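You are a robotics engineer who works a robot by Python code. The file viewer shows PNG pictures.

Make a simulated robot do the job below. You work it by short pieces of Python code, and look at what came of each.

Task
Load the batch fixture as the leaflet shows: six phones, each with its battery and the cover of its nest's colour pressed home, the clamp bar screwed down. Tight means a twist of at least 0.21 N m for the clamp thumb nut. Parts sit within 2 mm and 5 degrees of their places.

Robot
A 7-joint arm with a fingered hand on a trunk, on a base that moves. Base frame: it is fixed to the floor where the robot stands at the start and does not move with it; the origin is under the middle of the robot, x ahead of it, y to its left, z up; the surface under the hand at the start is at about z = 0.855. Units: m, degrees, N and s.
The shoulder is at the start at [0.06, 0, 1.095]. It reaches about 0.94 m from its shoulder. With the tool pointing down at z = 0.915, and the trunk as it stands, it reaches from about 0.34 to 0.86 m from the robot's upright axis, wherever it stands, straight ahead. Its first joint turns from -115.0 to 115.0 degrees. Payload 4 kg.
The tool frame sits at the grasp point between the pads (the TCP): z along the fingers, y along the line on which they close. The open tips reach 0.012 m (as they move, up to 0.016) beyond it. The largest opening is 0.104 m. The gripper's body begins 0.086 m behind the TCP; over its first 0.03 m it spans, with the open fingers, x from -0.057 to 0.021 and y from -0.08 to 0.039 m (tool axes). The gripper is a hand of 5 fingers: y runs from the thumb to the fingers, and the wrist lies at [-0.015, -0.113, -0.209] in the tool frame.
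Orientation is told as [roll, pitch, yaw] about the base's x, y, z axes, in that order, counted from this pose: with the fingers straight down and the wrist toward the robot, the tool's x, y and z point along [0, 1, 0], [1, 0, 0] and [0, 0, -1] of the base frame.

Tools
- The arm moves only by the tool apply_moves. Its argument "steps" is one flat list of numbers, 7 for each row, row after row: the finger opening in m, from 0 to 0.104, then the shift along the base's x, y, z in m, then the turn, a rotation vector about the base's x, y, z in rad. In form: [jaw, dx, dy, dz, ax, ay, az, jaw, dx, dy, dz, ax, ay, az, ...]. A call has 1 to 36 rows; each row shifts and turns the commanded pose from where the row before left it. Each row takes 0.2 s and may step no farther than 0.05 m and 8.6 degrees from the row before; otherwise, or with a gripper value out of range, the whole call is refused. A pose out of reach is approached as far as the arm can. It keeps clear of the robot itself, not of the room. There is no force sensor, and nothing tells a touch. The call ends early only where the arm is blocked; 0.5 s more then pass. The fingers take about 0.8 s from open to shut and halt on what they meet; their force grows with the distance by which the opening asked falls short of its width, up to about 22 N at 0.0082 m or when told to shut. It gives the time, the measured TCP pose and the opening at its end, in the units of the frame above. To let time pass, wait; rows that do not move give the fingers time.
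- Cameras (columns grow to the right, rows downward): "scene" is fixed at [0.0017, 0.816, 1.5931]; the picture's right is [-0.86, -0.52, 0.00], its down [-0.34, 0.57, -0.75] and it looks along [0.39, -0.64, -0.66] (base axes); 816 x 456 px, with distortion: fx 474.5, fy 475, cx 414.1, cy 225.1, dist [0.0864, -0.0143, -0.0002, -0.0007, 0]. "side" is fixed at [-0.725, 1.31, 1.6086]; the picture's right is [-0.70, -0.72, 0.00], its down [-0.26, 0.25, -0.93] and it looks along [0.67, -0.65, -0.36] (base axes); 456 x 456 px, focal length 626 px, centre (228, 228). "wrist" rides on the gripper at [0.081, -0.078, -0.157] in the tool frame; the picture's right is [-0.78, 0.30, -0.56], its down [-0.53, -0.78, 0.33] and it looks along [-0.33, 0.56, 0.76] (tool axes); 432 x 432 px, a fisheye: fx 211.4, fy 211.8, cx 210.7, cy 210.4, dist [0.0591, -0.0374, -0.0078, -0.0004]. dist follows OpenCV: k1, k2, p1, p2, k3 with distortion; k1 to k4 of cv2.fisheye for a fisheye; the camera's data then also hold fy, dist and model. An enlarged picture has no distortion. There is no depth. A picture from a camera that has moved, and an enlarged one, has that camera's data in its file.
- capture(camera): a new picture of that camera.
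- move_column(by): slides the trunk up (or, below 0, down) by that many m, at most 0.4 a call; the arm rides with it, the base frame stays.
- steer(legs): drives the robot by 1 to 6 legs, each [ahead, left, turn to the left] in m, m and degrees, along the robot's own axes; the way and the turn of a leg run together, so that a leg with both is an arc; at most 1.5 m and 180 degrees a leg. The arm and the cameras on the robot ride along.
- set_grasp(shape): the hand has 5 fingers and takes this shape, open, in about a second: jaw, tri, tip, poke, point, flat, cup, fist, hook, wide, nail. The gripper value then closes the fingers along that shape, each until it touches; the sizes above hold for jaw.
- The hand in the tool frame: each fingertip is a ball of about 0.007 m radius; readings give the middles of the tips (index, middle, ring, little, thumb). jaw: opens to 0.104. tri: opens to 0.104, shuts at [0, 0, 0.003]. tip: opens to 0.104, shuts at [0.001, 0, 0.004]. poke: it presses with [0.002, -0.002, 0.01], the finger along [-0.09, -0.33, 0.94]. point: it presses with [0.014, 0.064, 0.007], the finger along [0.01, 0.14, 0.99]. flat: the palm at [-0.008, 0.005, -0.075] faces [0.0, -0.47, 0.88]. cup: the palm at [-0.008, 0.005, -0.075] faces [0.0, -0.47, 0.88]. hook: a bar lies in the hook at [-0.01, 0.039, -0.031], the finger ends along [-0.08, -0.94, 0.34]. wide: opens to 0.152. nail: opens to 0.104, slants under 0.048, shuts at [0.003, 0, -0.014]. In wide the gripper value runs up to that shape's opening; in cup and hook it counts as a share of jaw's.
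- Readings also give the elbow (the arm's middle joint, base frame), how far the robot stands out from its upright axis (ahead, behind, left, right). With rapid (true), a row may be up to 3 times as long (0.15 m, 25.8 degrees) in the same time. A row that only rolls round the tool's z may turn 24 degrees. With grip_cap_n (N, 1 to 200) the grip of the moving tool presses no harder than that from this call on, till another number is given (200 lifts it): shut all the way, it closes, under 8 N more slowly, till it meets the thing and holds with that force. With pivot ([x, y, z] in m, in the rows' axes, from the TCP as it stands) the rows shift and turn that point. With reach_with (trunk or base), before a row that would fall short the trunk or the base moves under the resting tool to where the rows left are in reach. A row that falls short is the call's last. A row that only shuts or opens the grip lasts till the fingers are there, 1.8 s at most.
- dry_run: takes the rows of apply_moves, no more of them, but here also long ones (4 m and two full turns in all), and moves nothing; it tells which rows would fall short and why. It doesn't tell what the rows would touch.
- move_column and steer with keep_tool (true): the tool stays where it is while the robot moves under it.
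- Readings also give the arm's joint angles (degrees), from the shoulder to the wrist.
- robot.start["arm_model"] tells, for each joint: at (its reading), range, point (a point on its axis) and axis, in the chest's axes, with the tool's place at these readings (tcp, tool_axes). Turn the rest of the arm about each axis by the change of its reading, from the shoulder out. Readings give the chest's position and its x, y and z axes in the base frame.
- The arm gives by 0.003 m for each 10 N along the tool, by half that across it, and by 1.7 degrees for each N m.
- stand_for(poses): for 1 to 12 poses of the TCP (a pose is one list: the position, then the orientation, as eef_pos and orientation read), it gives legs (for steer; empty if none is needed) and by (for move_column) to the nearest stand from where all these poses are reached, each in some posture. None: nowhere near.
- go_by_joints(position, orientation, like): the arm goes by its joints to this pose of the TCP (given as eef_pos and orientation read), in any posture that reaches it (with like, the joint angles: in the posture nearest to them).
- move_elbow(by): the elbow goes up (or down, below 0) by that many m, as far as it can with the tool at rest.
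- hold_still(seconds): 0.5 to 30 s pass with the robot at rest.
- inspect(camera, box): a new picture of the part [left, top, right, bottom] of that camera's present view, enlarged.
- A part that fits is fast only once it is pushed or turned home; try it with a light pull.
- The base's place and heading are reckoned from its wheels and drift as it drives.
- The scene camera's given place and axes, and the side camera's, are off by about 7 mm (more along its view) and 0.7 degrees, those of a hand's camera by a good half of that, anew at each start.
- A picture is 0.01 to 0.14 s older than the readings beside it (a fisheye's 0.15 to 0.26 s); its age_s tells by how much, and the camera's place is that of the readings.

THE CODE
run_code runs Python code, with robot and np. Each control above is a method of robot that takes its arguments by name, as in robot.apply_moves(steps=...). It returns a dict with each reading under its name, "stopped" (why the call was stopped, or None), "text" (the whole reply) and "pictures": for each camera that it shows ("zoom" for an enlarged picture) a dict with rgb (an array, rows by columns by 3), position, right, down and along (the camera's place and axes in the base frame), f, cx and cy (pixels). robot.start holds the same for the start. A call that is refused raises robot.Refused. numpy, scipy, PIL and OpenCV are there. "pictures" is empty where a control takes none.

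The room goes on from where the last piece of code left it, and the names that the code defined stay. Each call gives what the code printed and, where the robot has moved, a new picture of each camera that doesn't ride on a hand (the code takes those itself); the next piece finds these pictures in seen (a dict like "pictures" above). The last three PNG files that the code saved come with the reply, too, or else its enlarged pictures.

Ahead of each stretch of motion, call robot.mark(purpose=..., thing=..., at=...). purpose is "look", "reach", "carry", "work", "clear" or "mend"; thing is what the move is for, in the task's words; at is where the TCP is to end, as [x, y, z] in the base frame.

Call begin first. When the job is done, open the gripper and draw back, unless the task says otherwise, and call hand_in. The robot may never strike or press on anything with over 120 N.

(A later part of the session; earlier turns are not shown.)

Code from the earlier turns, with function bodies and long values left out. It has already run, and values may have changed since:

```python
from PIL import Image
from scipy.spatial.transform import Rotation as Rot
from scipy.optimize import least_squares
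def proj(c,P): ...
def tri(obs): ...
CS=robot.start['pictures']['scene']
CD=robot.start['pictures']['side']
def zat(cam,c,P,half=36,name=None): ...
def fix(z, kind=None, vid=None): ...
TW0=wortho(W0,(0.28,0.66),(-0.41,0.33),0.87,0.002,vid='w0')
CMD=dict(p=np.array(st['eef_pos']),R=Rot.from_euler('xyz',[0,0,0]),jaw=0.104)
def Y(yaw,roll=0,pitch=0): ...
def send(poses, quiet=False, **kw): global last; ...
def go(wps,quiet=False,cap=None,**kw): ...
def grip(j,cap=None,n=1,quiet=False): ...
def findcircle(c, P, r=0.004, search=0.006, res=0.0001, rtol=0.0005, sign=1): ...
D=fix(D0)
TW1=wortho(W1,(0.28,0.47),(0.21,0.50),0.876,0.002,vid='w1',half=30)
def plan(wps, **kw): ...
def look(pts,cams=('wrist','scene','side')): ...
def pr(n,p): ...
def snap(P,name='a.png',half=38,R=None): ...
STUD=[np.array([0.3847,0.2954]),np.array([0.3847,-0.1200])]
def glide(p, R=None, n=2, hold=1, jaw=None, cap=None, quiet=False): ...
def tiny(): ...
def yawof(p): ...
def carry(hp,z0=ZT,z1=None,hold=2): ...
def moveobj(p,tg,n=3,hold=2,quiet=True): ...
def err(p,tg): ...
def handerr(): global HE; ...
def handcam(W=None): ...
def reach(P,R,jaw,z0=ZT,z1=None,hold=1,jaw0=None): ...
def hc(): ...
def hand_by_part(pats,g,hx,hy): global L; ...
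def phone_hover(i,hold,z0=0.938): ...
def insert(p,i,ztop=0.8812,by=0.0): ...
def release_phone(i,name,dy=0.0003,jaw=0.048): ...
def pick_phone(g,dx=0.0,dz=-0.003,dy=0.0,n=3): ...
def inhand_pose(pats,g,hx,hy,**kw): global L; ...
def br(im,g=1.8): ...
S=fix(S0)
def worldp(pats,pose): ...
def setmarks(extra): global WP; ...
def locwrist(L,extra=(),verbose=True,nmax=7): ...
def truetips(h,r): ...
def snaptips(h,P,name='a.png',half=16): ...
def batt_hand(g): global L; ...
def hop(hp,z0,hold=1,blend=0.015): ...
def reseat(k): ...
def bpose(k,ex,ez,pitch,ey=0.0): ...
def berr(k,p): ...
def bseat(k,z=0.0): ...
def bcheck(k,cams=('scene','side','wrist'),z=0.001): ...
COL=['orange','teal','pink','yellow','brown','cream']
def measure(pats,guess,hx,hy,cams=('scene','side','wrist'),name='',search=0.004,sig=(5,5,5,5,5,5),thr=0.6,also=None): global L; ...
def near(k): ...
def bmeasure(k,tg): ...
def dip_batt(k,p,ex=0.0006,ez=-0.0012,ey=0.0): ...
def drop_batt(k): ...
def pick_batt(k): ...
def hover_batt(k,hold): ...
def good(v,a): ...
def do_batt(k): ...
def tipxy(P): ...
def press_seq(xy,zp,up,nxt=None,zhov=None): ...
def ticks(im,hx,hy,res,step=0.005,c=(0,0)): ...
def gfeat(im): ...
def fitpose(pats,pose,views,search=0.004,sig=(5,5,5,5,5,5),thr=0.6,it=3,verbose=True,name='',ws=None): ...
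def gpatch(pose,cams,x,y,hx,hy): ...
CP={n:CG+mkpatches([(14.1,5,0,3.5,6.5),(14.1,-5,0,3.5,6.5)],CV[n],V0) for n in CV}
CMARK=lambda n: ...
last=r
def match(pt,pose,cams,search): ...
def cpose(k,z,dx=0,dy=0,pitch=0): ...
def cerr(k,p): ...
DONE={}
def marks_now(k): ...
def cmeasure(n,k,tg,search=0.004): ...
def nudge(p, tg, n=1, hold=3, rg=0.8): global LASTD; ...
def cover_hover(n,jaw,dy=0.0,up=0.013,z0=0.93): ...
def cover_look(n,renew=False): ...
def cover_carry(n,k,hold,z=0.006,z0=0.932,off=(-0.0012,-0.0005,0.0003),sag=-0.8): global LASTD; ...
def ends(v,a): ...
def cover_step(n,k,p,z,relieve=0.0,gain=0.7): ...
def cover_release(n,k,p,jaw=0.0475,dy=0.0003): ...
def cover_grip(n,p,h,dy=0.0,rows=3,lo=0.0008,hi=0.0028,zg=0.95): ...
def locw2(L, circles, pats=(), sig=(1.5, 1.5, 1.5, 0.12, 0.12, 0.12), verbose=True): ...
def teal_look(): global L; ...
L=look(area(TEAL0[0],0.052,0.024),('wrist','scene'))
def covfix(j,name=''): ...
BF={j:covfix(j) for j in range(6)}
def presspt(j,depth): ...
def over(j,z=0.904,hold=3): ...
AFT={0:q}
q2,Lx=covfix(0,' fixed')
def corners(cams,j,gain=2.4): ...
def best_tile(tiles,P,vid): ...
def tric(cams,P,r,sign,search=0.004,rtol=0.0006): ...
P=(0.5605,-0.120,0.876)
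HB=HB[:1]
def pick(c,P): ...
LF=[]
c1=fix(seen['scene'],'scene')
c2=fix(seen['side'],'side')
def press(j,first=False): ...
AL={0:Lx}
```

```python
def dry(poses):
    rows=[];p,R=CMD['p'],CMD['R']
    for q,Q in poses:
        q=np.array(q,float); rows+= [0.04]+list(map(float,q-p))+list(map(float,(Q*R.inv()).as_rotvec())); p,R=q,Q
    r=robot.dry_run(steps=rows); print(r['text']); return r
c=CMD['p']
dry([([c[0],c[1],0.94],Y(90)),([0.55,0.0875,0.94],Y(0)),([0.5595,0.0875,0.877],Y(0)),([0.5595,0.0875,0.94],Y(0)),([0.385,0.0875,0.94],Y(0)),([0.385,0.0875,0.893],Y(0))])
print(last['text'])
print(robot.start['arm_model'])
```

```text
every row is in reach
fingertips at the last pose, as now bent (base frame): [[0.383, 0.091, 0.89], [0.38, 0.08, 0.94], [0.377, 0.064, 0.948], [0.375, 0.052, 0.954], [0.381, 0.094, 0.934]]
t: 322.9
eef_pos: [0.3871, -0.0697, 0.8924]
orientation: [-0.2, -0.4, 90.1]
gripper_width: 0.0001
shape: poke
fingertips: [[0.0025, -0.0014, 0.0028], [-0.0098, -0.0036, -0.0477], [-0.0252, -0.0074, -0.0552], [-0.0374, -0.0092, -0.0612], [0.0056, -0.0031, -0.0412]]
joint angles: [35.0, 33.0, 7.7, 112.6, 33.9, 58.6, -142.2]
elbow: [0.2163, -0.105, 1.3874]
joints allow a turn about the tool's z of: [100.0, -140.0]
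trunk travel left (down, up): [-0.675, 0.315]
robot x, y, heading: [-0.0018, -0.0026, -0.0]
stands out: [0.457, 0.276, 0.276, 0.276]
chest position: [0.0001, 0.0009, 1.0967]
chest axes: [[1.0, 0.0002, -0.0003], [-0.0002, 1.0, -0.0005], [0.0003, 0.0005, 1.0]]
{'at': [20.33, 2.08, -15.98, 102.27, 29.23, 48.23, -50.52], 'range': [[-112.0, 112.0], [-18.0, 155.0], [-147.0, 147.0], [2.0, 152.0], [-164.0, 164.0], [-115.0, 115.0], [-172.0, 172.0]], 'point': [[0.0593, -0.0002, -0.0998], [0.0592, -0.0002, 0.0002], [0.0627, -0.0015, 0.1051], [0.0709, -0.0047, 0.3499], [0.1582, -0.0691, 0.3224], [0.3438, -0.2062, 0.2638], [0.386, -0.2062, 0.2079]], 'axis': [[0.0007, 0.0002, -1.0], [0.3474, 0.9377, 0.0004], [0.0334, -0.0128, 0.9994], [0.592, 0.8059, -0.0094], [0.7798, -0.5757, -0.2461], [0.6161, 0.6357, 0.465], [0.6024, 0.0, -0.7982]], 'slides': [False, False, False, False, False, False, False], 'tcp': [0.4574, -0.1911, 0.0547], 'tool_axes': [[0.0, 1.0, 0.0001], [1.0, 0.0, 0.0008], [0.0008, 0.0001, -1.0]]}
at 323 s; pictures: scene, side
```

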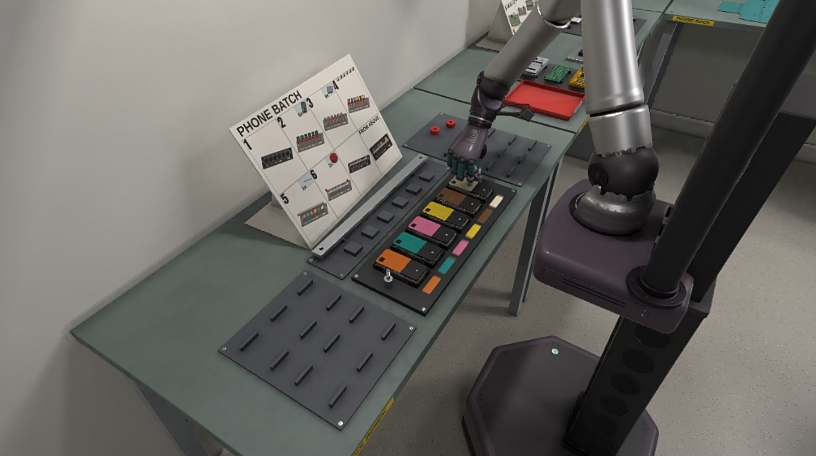

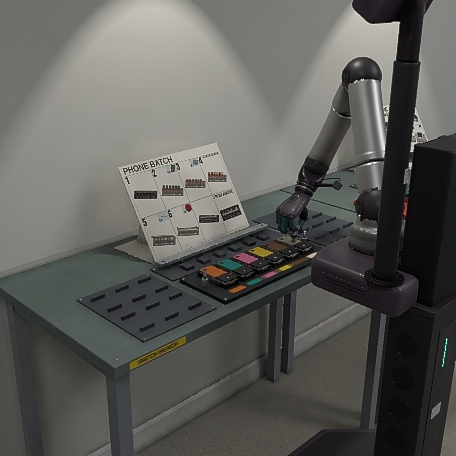

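```python
BC=(HB[0]+HB[1])/2; BC[2]=0.876
robot.mark(purpose="reach",thing="clamp bar",at=[BC[0],BC[1],0.877])
c=CMD['p']
go([([c[0],c[1],0.897],None,None,0.009),([c[0],c[1],0.925],None,None,0.02),([0.553,BC[1],0.937],Y(0),None)],quiet=True,blend=0.02)
last=robot.set_grasp(shape='tri'); CMD['jaw']=0.104; print(last['eef_pos'],last['orientation'],last['joint angles'],last['fingertips'])
for j in range(6):
    try: AFT[j],AL[j]=covfix(j,' after')
    except Exception as e: print(j,e)
W=robot.capture(camera='wrist')['pictures']['wrist']; Image.fromarray(W['rgb']).resize((864,864)).save('b.png')
snap([0.58,0.0875,0.91],'a.png',50)
```

```text
[0.5506, 0.0871, 0.9382] [-0.3, -0.3, 0.2] [-37.4, 29.3, -32.1, 113.0, 56.2, 8.0, -40.3] [[0.0065, 0.056, 0.0042], [-0.0085, 0.0563, 0.0057], [-0.0252, -0.0074, -0.0552], [-0.0374, -0.0092, -0.0612], [0.0017, -0.0566, 0.0036]]
orange after [384.68 246.97 882.69] [ 0.03 -0.19  0.46] n [8, 5] res med/max 0.2 3.8
   cover vs seat [-0.21  0.06  0.28] [ 0.02 -0.18  0.42]
teal after [384.46 183.34 882.58] [ 0.82 -0.07 -0.26] n [8, 8] res med/max 0.4 0.8
   cover vs seat [0.05 0.47 0.17] [ 0.8  -0.06 -0.23]
pink after [384.58 119.45 882.69] [-0.1  -0.04  0.58] n [8, 8] res med/max 0.5 3.4
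   cover vs seat [-0.48  0.4   0.36] [-0.13 -0.04  0.41]
yellow after [384.65  56.09 882.62] [0.57 0.02 0.48] n [6, 6] res med/max 0.3 2.1
   cover vs seat [-0.18 -0.04  0.19] [0.55 0.05 0.49]
brown after [384.28  -8.09 882.56] [ 0.22 -0.12  0.2 ] n [8, 8] res med/max 0.4 3.1
   cover vs seat [-0.19 -0.07  0.2 ] [ 0.21 -0.06  0.19]
cream after [384.34 -72.85 882.62] [-0.12 -0.04  0.32] n [8, 6] res med/max 0.4 3.9
   cover vs seat [-0.12 -0.12  0.24] [-0.14 -0.01  0.39]
at 328 s; pictures: scene, side, b.png, a.png
```

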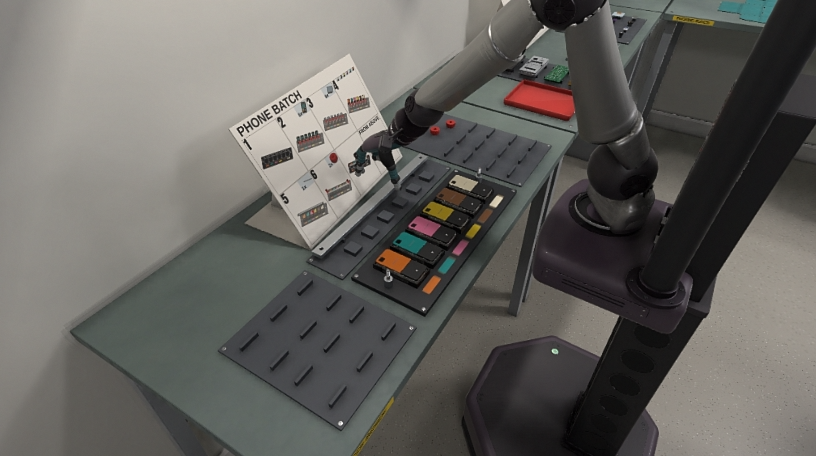

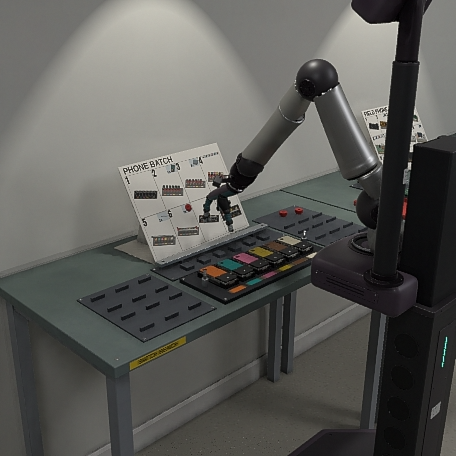

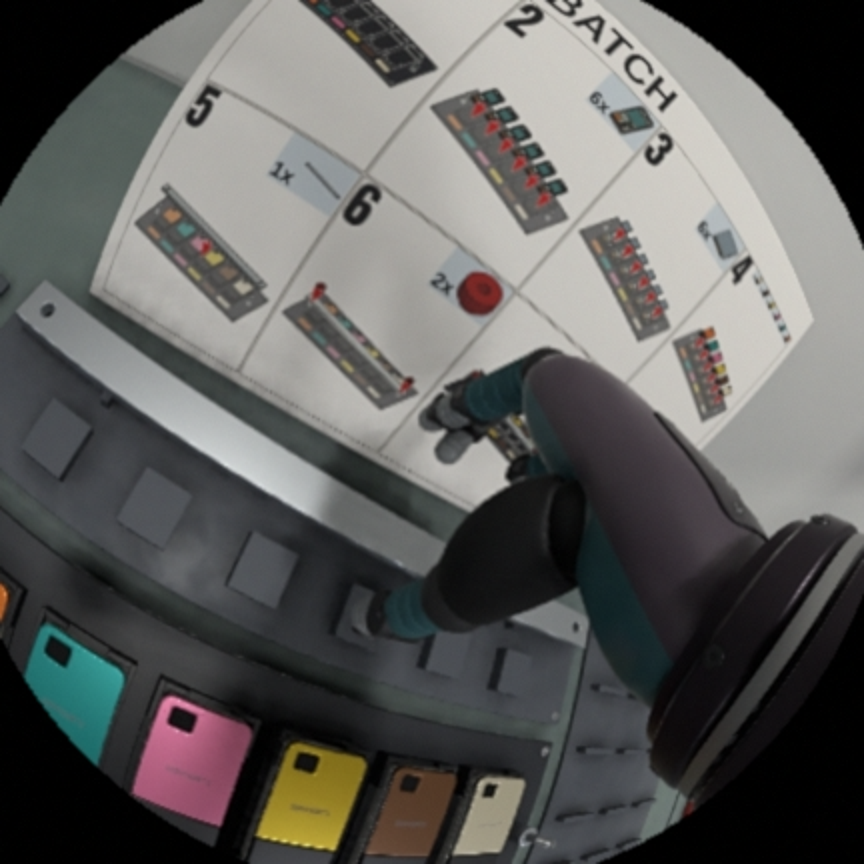

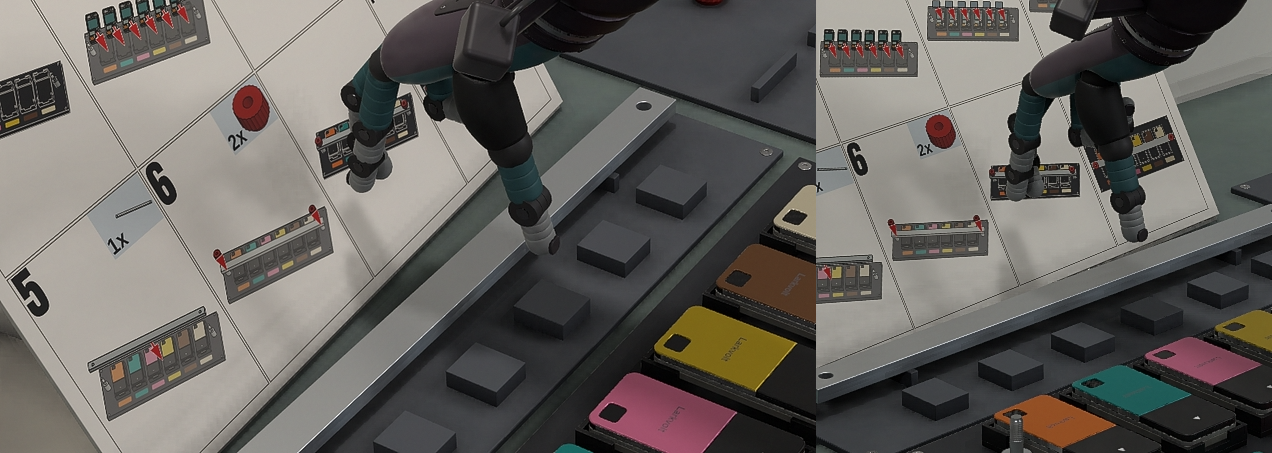

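```python
for j in range(6): DONE[j]=AFT[j]
def bar_look(circ,extra_pts=None):
    global L
    pts=np.array([DONE[j][0]+[0.03,0,0] for j in (2,3,4)])
    L=look(pts,('wrist',)); 
    pats=sum([worldp([CP[COL[j]][i] for i in (1,)],DONE[j]) for j in (2,3,4)],[])
    locw2(L,circ,pats,sig=(2,2,2,0.25,0.25,0.25)); return handerr()
h=bar_look([(HB[0],0.0047,-1),(HB[1],0.0047,-1)])
pr('hand',h)
snaptips(h,h[0],'a.png',30)
```

```text
disc [559.5 295.5 876.1] [1.02 0.22 0.  ] 4.71 0.729
   disc [ 559.6 -119.9  876. ] [ 0.95 -0.89  0.  ] 4.55 0.701
   patch [426.3 130.5 882.7] [1.07 0.54 0.  ] 0.97
   patch [426.4  67.  882.7] [ 0.98 -0.05  0.  ] 0.98
   patch [426.    2.7 882.7] [0.77 0.12 0.  ] 0.98
  wrist cam off [-1.23 -0.76 -0.23] [ 0.1  -0.02  0.08] [0.8 0.4 1.3 2.8 0.9]
   hand-cmd [-2.53 -0.67  1.38] [-0.51 -0.3   0.27]
hand [550.47  87.1  938.38] [-0.51 -0.3   0.27]
at 328 s; pictures: a.png
```

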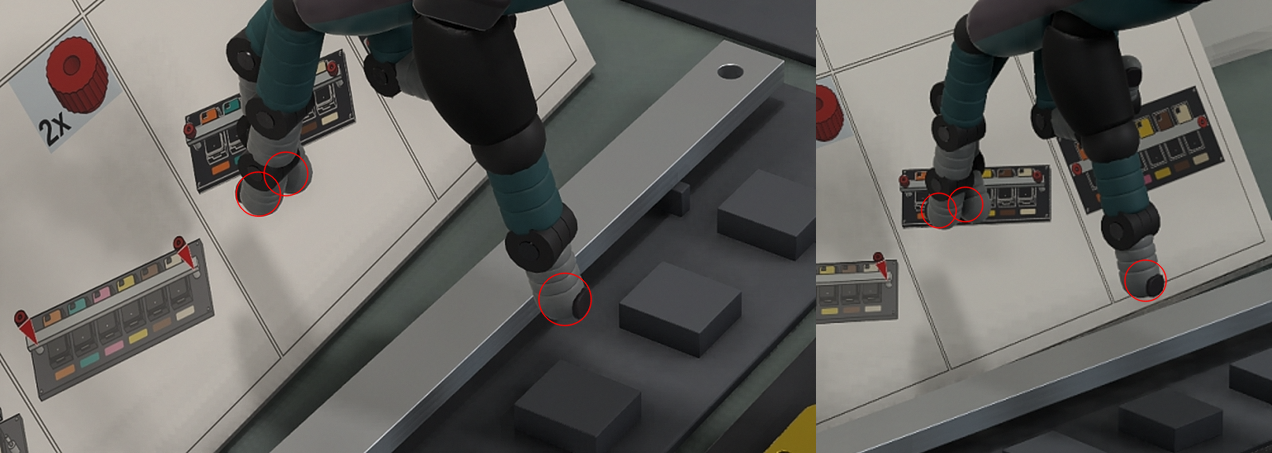

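```python
Rb=Rot.from_rotvec(np.radians([0.4,0.3,-0.2]))*Y(0)
c=np.array([0.5615,0.0885,0.8762])
ps=plan([([c[0]-0.002,c[1],0.915],Rb,0.038,0.009),([c[0],c[1],0.895],None,None,0.014),(c,None,None,0.012)],blend=0.01)
send(ps+[ps[-1]]*3,quiet=True)
print(last['eef_pos'],last['orientation'],last['joint angles'],last['fingertips'])
W=robot.capture(camera='wrist')['pictures']['wrist']; Image.fromarray(W['rgb']).resize((864,864)).save('b.png')
h=bar_look([(HB[0],0.0047,-1),(HB[1],0.0047,-1)]); pr('hand',h)
snaptips(h,h[0],'a.png',20)
```

```text
[0.5626, 0.0905, 0.8782] [-0.1, 0.1, 0.2] [-13.2, 35.5, -3.0, 111.5, 55.8, -6.0, -46.2] [[0.0078, 0.0269, 0.0042], [-0.0093, 0.0264, 0.0037], [-0.025, -0.0069, -0.0567], [-0.0375, -0.0083, -0.0624], [-0.0003, -0.0267, 0.0022]]
   disc [559.5 295.5 876.1] [ 0.   -0.73  0.  ] 4.59 0.658
   disc [ 559.6 -119.9  876. ] [ 1.87 -3.67  0.  ] 4.15 0.068
   patch [426.3 130.5 882.7] [1.34 0.49 0.  ] 0.99
   patch [426.4  67.  882.7] [1.38 0.49 0.  ] 0.98
   patch [426.    2.7 882.7] [1.28 1.27 0.  ] 0.98
  wrist cam off [ 0.6  -0.75  1.  ] [ 0.25  0.5  -0.07] [0.5 2.3 1.1 3.  1.7]
   hand-cmd [-0.2   0.92  0.41] [-0.41  0.2   0.43]
hand [561.3   89.42 876.61] [-0.01  0.5   0.22]
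at 330 s; pictures: scene, side, b.png, a.png
```

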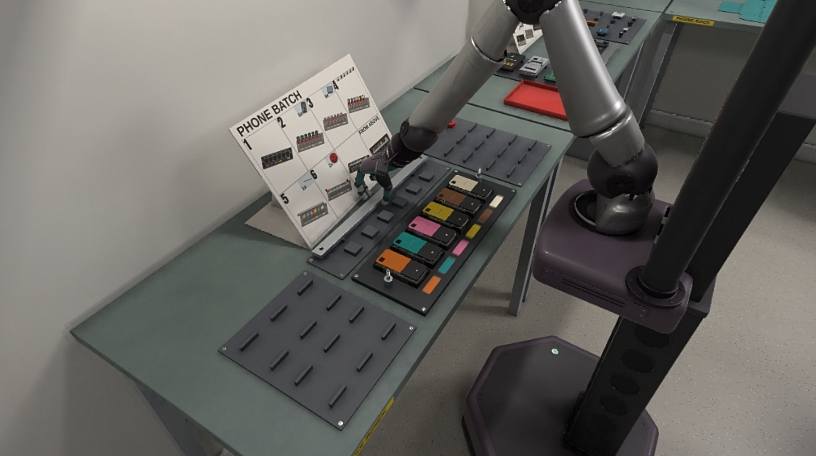

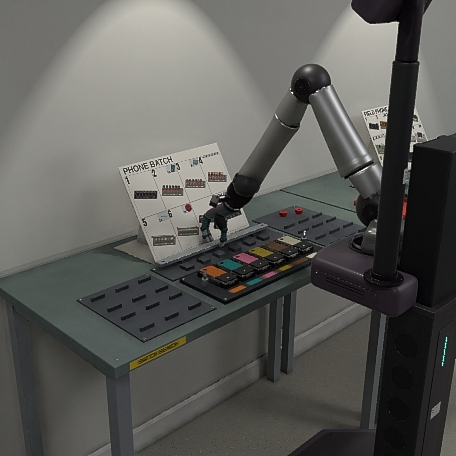

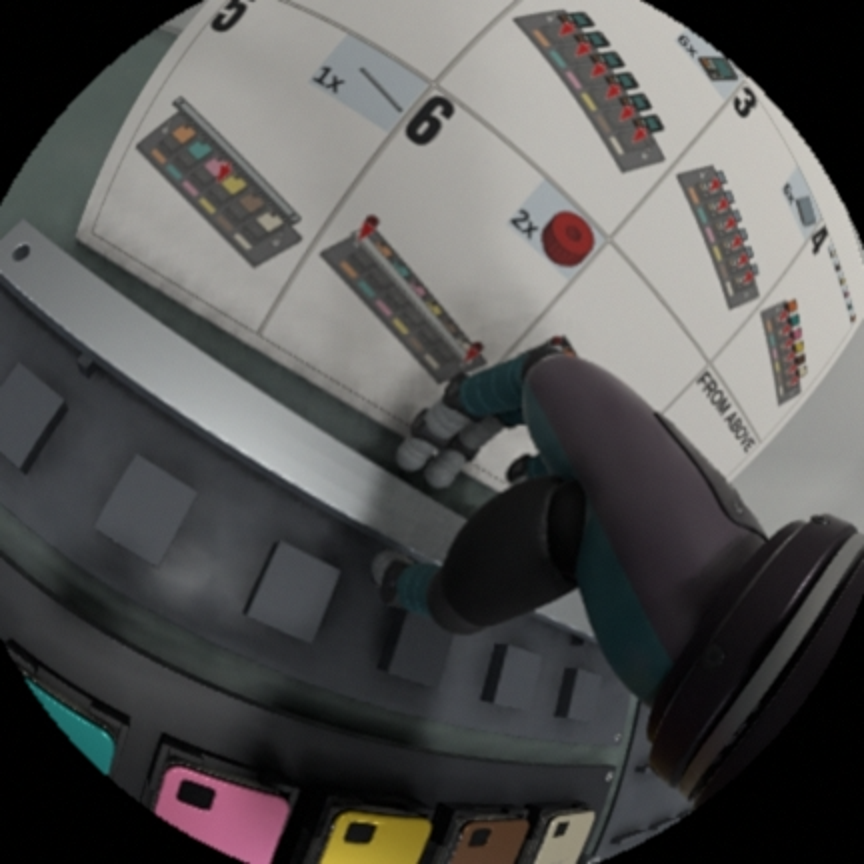

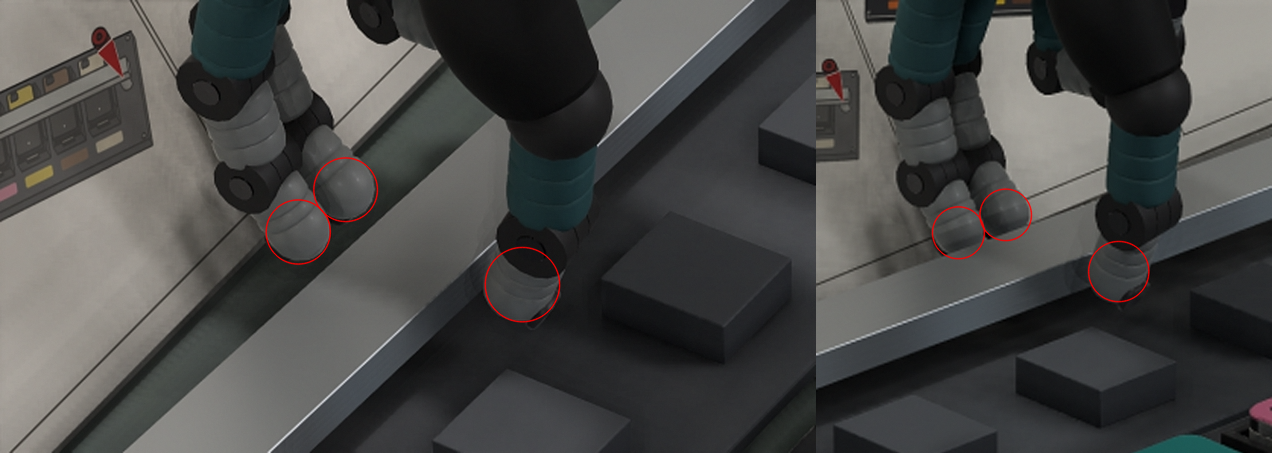

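```python
glide(CMD['p']+[-0.0011,-0.0009,-0.0013],n=1,hold=1,quiet=True)
grip(0.0,cap=200,quiet=True)
print(last['eef_pos'],last['orientation'],last['gripper_width'],last['fingertips'])
def barpose(G,rs=0.005,cams=('scene','side'),verbose=True):
    # G: guessed top centres of the two holes
    out=[]
    for P in G:
        cs=[fix(zat(cam,fix(CS if cam=='scene' else CD),P,20),cam) for cam in cams]; barpose.z.append(cs)
        out.append(tric(cs,P,0.0046,-1,search=rs,rtol=0.0003))
    return out
barpose.z=[]
G=barpose(HB)
Image.fromarray(np.vstack([np.hstack([a['rgb'],b['rgb'][:453]]) for a,b in barpose.z])).save('b.png')
h=bar_look([(G[0],0.0047,-1)]); pr('hand',h)
snaptips(h,h[0],'a.png',20)
```

```text
[0.5605, 0.0884, 0.8746] [-0.1, 0.2, 0.3] 0.0195 [[0.0076, 0.0159, 0.004], [-0.0085, 0.0168, 0.0037], [-0.0249, -0.0072, -0.0589], [-0.0357, -0.0071, -0.0648], [0.0002, -0.0194, 0.0036]]
    [558.95 295.49 876.12] 4.71 0.91
    [558.63 295.88 876.12] 4.54 0.66
=> [559.26 295.29 875.74] [np.float64(0.3), np.float64(0.3)]
    [ 559.06 -119.92  875.99] 4.5 0.41
    [ 558.74 -119.43  875.99] 4.38 0.56
=> [ 559.29 -120.16  875.71] [np.float64(0.3), np.float64(0.3)]
   disc [559.3 295.3 875.7] [-0.18 -0.85  0.  ] 4.58 0.648
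   patch [426.3 130.5 882.7] [1.73 0.43 0.  ] 0.98
   patch [426.4  67.  882.7] [1.71 0.61 0.  ] 0.98
   patch [426.    2.7 882.7] [1.55 1.6  0.  ] 0.98
  wrist cam off [-0.82 -0.16  1.36] [ 0.04  0.05 -0.05] [1.7 1.3 2.9 1.8]
   hand-cmd [-0.85  0.77  0.62] [-0.55 -0.13  0.37]
hand [559.55  88.37 875.52] [-0.15  0.18  0.17]
at 332 s; pictures: scene, side, b.png, a.png
```

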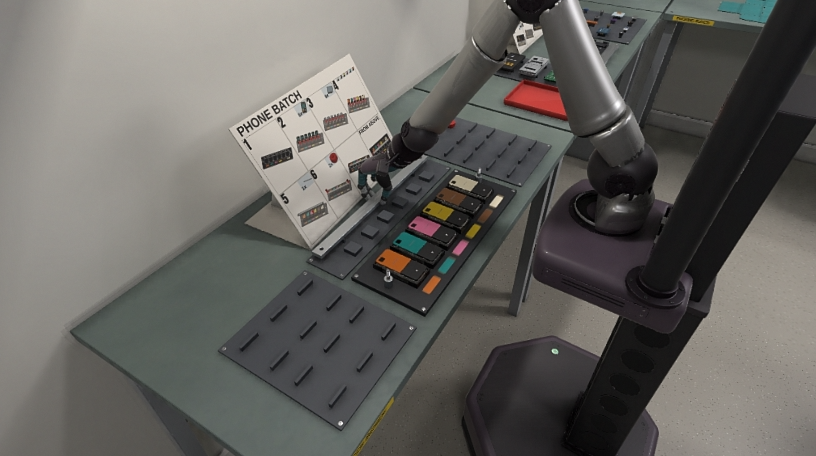

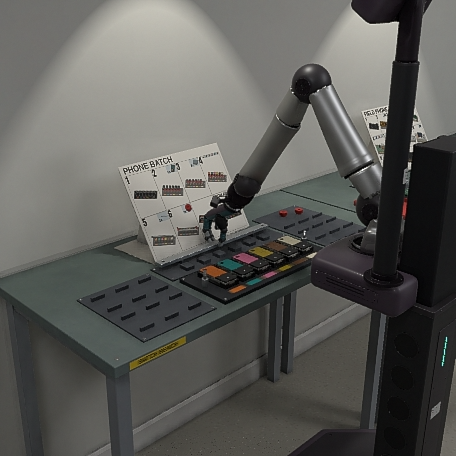

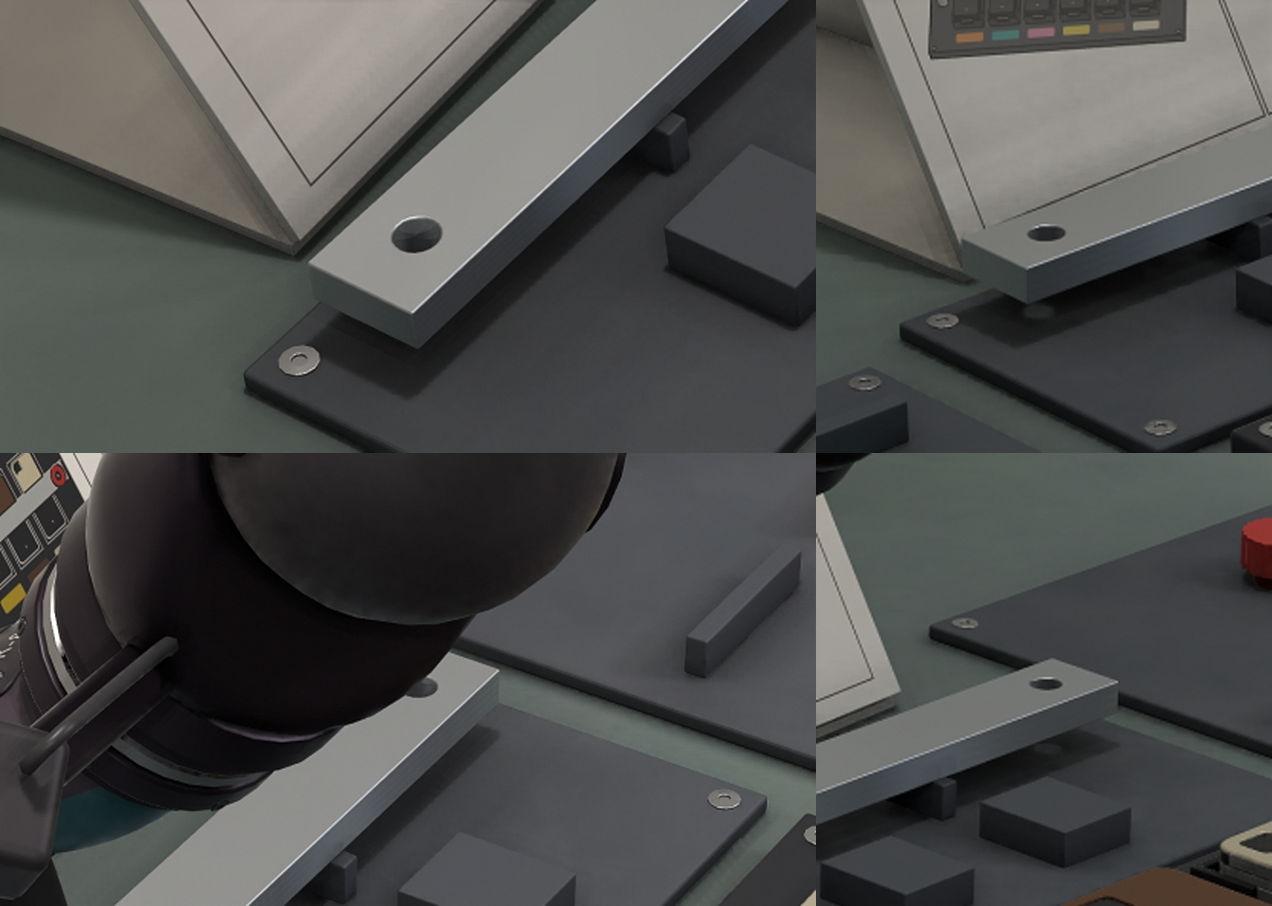

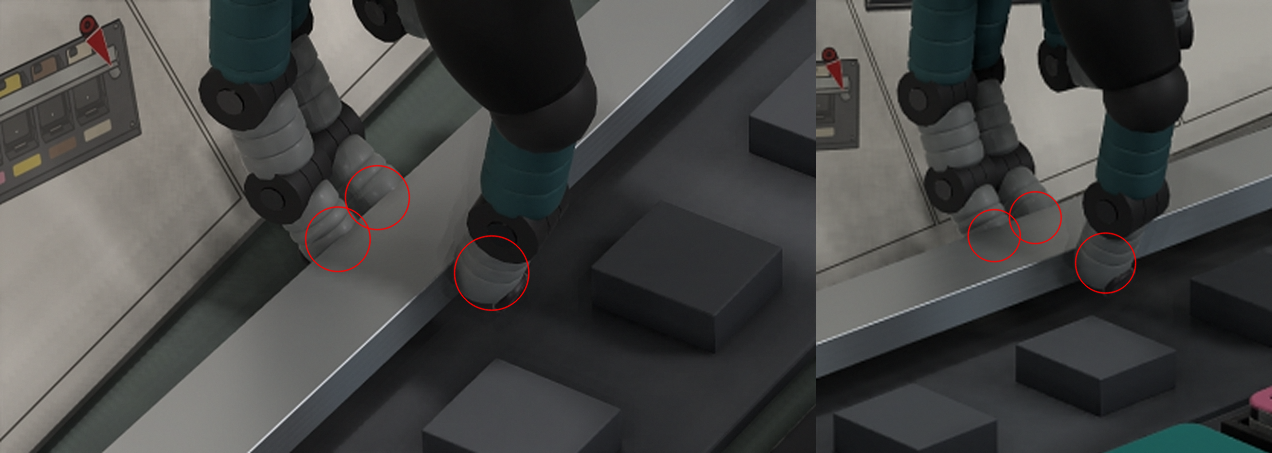

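```python
robot.mark(purpose="carry",thing="clamp bar onto the two studs",at=[0.385,0.0877,0.893])
c0=CMD['p'].copy(); c1=c0+[0.3847-0.5593+0.0005,0,0]; c1[2]=0.930
ps=plan([(c0+[0,0,0.008],None,None,0.008),([c0[0],c0[1],0.932],None,None,0.02),(c1,None,None,0.035)],blend=0.03,a=0.012)
send(ps+[ps[-1]]*3,quiet=True)
print(last['eef_pos'],last['orientation'],last['gripper_width'],last['fingertips'],last['joint angles'])
GG=[np.array([0.3847,0.2954,0.931]),np.array([0.3847,-0.12,0.931])]
ims=[]
for P in GG:
    a_=fix(zat('scene',fix(CS),P-[0,0,0.015],24),'scene'); b_=fix(zat('side',fix(CD),P-[0,0,0.015],20),'side'); ims.append((a_,b_))
Image.fromarray(np.vstack([np.hstack([a['rgb'],b['rgb'][:453]]) for a,b in ims])).save('b.png')
W=robot.capture(camera='wrist')['pictures']['wrist']; Image.fromarray(W['rgb']).resize((864,864)).save('a.png')
```

```text
[0.3843, 0.0893, 0.9312] [-0.1, 0.1, -0.3] 0.0185 [[0.0096, 0.0157, 0.0042], [-0.0077, 0.0161, 0.0039], [-0.0239, -0.0052, -0.0647], [-0.0373, -0.0049, -0.0695], [0.0002, -0.0194, 0.0036]] [-34.7, 8.0, -16.2, 142.0, 63.0, -10.6, -46.0]
at 335 s; pictures: scene, side, b.png, a.png
```

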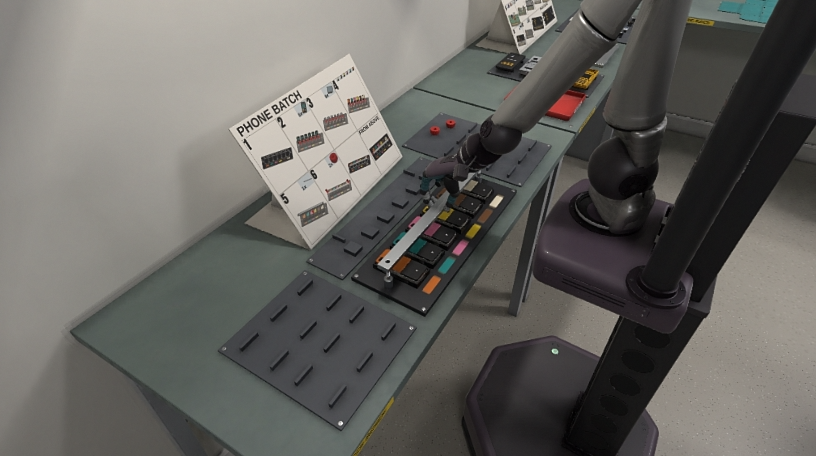

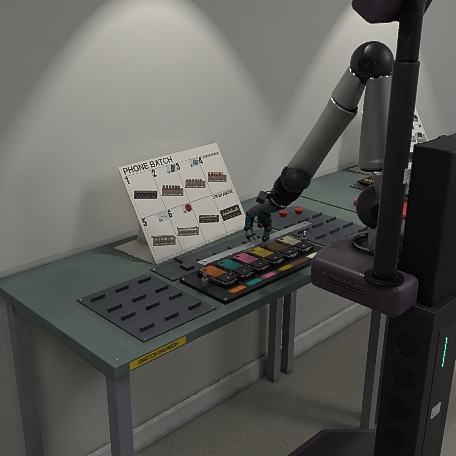

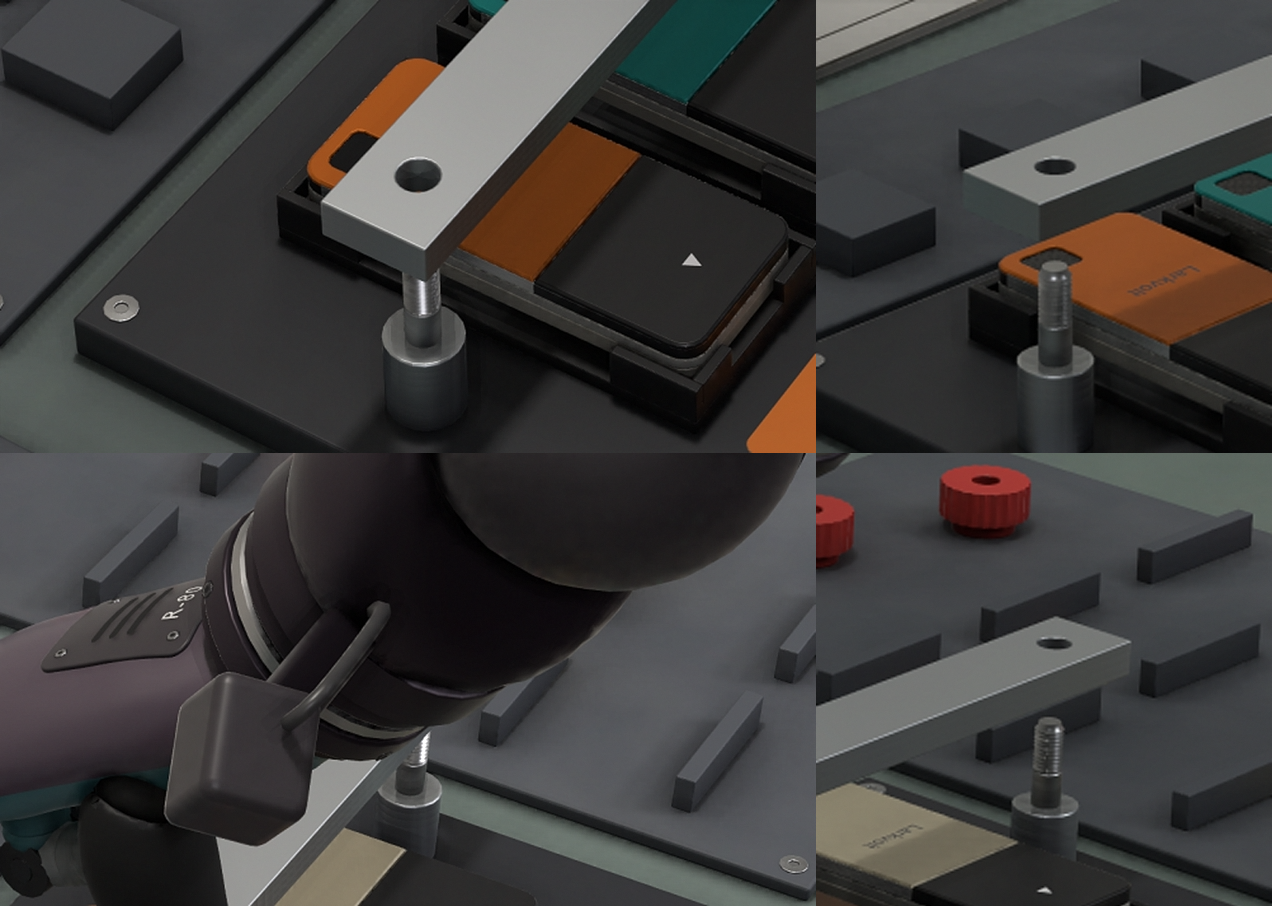

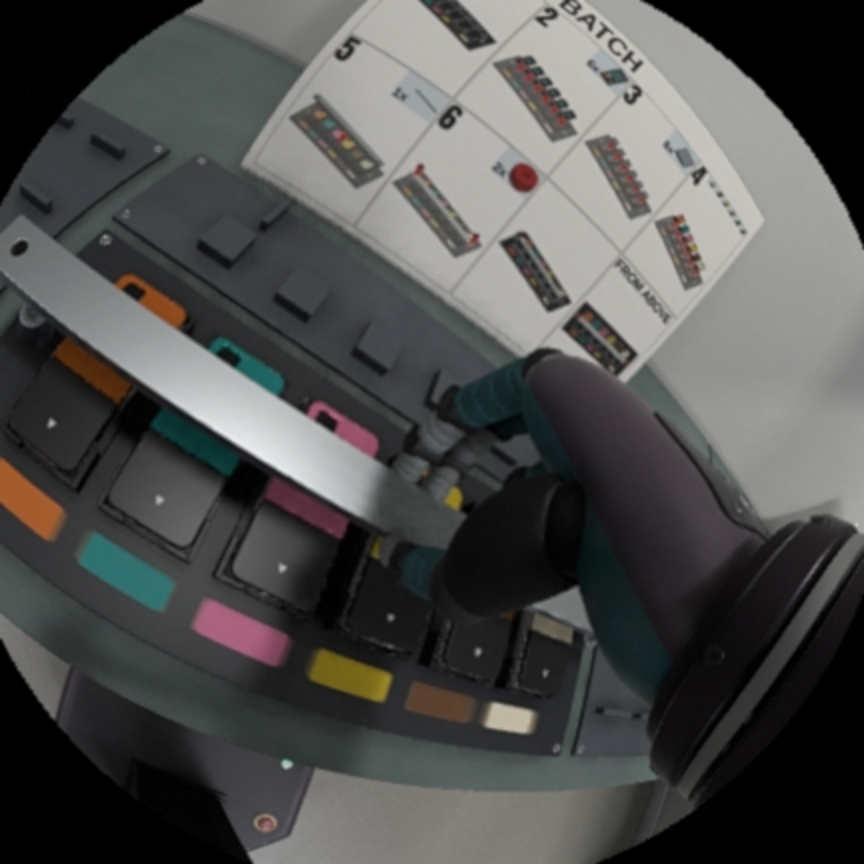

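```python
LB=0.41538
def bar_meas(G,rs=0.004,save=True,wrist=True):
    global L
    cs=[fix(zat('scene',fix(CS),G[0]-[0,0,0.008],20),'scene'),fix(zat('side',fix(CD),G[0]-[0,0,0.008],20),'side')]
    cr=fix(zat('side',fix(CD),G[1]-[0,0,0.008],20),'side'); cr2=fix(zat('scene',fix(CS),G[1]-[0,0,0.008],20),'scene')
    if save: Image.fromarray(np.vstack([np.hstack([cs[0]['rgb'],cs[1]['rgb'][:453]]),np.hstack([cr2['rgb'],cr['rgb'][:453]])])).save('b.png')
    A=tric(cs,G[0],0.0046,-1,search=rs+0.002,rtol=0.0003)
    h=None
    if wrist:
        L=look(np.vstack([[DONE[j][0]+[-0.0377,0,0] for j in range(6)],[A]]),('wrist',))
        pats=sum([worldp([CP[COL[j]][0]],DONE[j]) for j in range(6)],[])
        locw2(L,[],pats,sig=(2,2,2,0.25,0.25,0.25),verbose=False); h=handerr()
        cw=min(L['wloc'],key=lambda c:np.linalg.norm(proj(c,A)-[216,216]))
        A=tric(cs+[cw],A,0.0046,-1,search=0.002,rtol=0.0003)
    B=G[1].copy()
    for it in range(2):
        q,rr,s=findcircle(cr,B,0.0045,rs+0.004 if it==0 else 0.002,sign=-1,rtol=0.0003); o=cr['position']; d=(q-o)/np.linalg.norm(q-o)
        t=least_squares(lambda t:np.linalg.norm(o+t[0]*d-A)-LB,[np.linalg.norm(q-o)]).x[0]; B=o+t*d
    print('   right score',round(s,2),round(rr*1e3,2))
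    eL=(A-np.r_[STUD[0],0.893])*1e3; eR=(B-np.r_[STUD[1],0.893])*1e3
    print('left hole',eL.round(2),' right hole',eR.round(2),' (stud tops at 24.2)')
    return [A,B],h
G,h=bar_meas([np.array([0.3847,0.2954,0.932]),np.array([0.3847,-0.12,0.929])])
# the studs in the same pictures
for cam,C in (('scene',CS),('side',CD)):
    for s_ in STUD:
        P=np.r_[s_,0.883]; z=fix(zat(cam,fix(C),P,20),cam); print(cam,[np.round(np.array(x)*1e3,2) for x in findcircle(z,P,0.009,0.002)[:2]],[np.round(np.array(x)*1e3,2) for x in findcircle(z,np.r_[s_,0.9072],0.003,0.002)[:2]])
```

```text
[384.2  295.12 932.  ] 4.73 1.02
    [384.76 295.   932.  ] 4.51 0.76
=> [383.96 295.6  932.49] [np.float64(0.5), np.float64(0.4)]
  wrist cam off [ 0.31 -0.82 -0.16] [ 0.03 -0.02  0.03] [0.3 1.  0.7 0.6 0.6]
   hand-cmd [-1.23  1.1   0.8 ] [-0.62 -0.2   0.  ]
    [383.93 295.49 932.49] 4.73 1.02
    [383.96 295.74 932.49] 4.51 0.76
    [384.42 295.2  932.49] 4.63 0.81
=> [384.31 295.32 932.25] [np.float64(1.3), np.float64(0.3), np.float64(0.7)]
   right score 0.58 4.33
left hole [-0.39 -0.08 39.25]  right hole [-0.13 -0.05 36.22]  (stud tops at 24.2)
scene [array([384.68, 295.21, 883.  ]), np.float64(9.02)] [array([385.63, 297.52, 907.2 ]), np.float64(3.46)]
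scene [array([ 384.52, -120.  ,  883.  ]), np.float64(8.95)] [array([ 386.28, -121.65,  907.2 ]), np.float64(2.96)]
side [array([384.68, 295.44, 883.  ]), np.float64(9.14)] [array([384.48, 295.63, 907.2 ]), np.float64(2.97)]
side [array([ 384.17, -119.41,  883.  ]), np.float64(9.19)] [array([ 384.46, -119.76,  907.2 ]), np.float64(3.02)]
at 335 s; pictures: b.png
```

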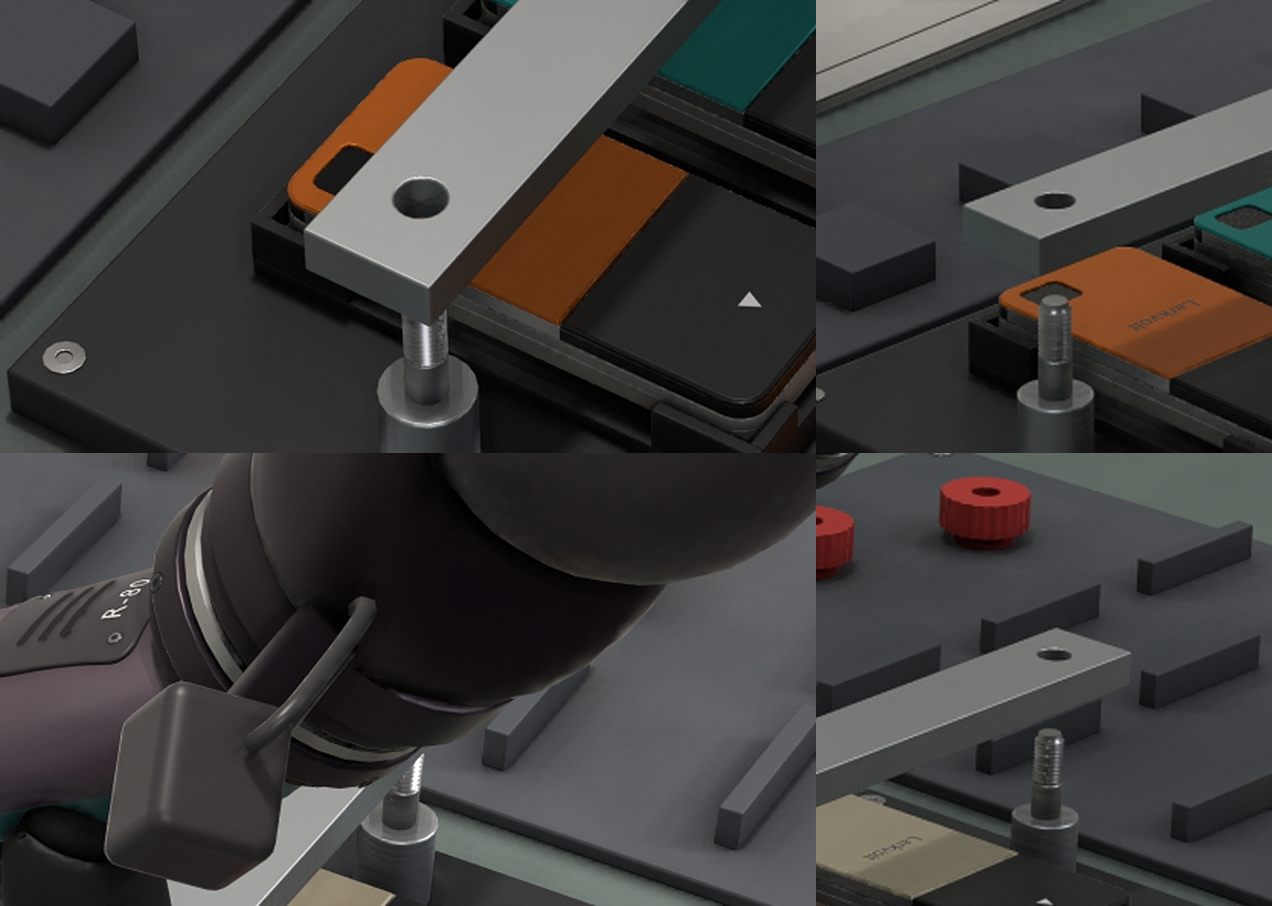

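```python
glide(CMD['p']+[0.0002,0,-0.010],n=3,hold=3,quiet=True)
G,h=bar_meas([g-[0,0,0.010] for g in G]); print(last['joint angles'])
```

```text
[385.08 295.04 922.25] 4.77 0.93
    [384.91 295.47 922.25] 4.62 0.68
=> [385.24 295.   922.04] [np.float64(0.6), np.float64(0.5)]
  wrist cam off [ 1.11  0.33 -0.54] [ 0.12 -0.05 -0.03] [0.3 1.  0.4 0.5 0.4]
   hand-cmd [-0.49  0.44  0.55] [-0.65 -0.19 -0.02]
    [385.19 294.88 922.04] 4.77 0.93
    [385.25 295.16 922.04] 4.62 0.68
    [384.92 294.64 922.04] 4.69 0.75
=> [385.21 294.91 921.91] [np.float64(0.6), np.float64(0.9), np.float64(1.0)]
   right score 0.59 4.31
left hole [ 0.51 -0.49 28.91]  right hole [ 0.15 -0.46 26.31]  (stud tops at 24.2)
[-30.2, 10.4, -11.9, 142.1, 51.9, -12.0, -34.8]
at 336 s; pictures: scene, side, b.png
```

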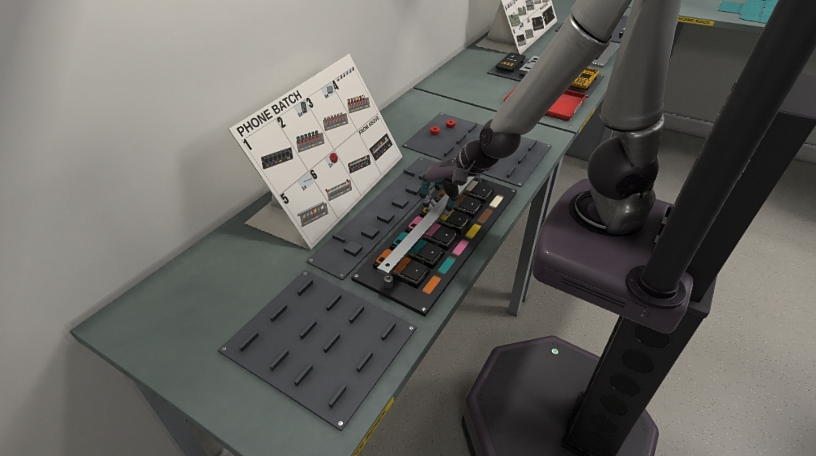

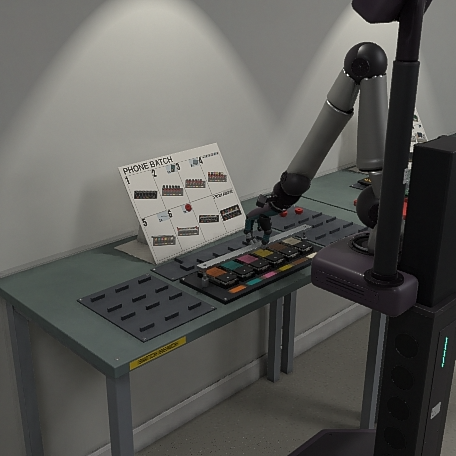

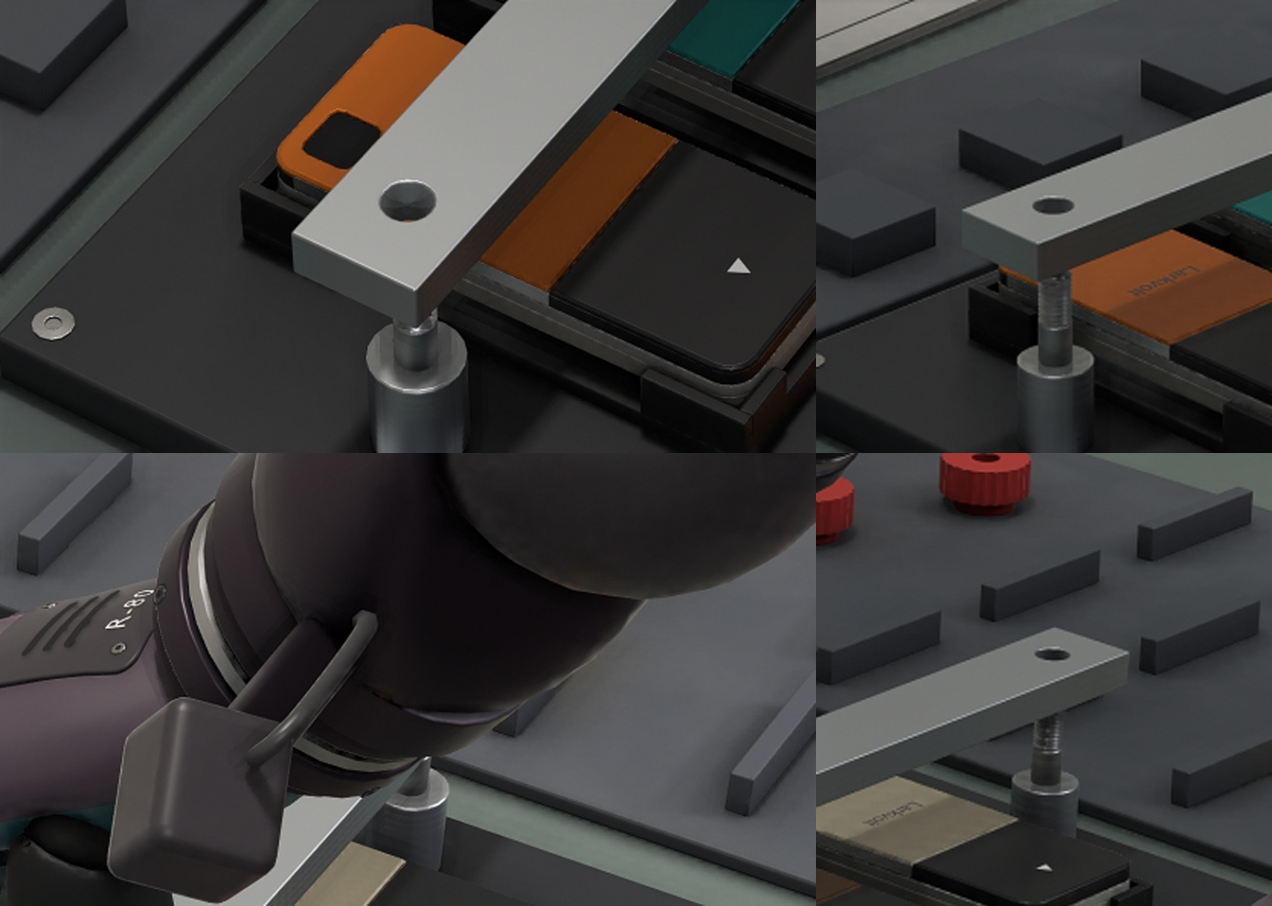

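```python
c0=CMD['p'].copy(); d=np.array([-0.0002,0.0003,0])
send([(c0+d+[0,0,-z],CMD['R'],0.0) for z in (0.0012,0.003,0.005,0.007,0.0085,0.0085,0.0085,0.0085)],quiet=True)
G,h=bar_meas([g-[0,0,0.0085] for g in G]); print(last['joint angles'],last['fingertips'])
```

```text
[383.55 296.95 913.41] 4.81 0.86
    [382.17 298.08 913.41] 4.61 0.69
=> [384.33 296.   912.05] [np.float64(0.4), np.float64(0.3)]
  wrist cam off [0.59 0.67 0.66] [ 0.03 -0.03 -0.03] [0.4 0.8 0.3 0.7 0.4]
   hand-cmd [-1.36  1.18  0.08] [-0.68 -0.26 -0.05]
    [384.29 295.91 912.05] 4.82 0.86
    [384.33 296.11 912.05] 4.63 0.69
    [384.37 295.65 912.05] 4.72 0.71
=> [384.46 295.83 911.88] [np.float64(0.6), np.float64(0.5), np.float64(0.2)]
   right score 0.6 4.44
left hole [-0.24  0.43 18.88]  right hole [-0.72  0.45 18.07]  (stud tops at 24.2)
[-27.3, 12.4, -8.4, 142.5, 45.8, -14.0, -28.3] [[0.0096, 0.0157, 0.0042], [-0.0077, 0.0161, 0.0039], [-0.0248, -0.0037, -0.065], [-0.0373, -0.0049, -0.0695], [0.0002, -0.0194, 0.0036]]
at 338 s; pictures: scene, side, b.png
```

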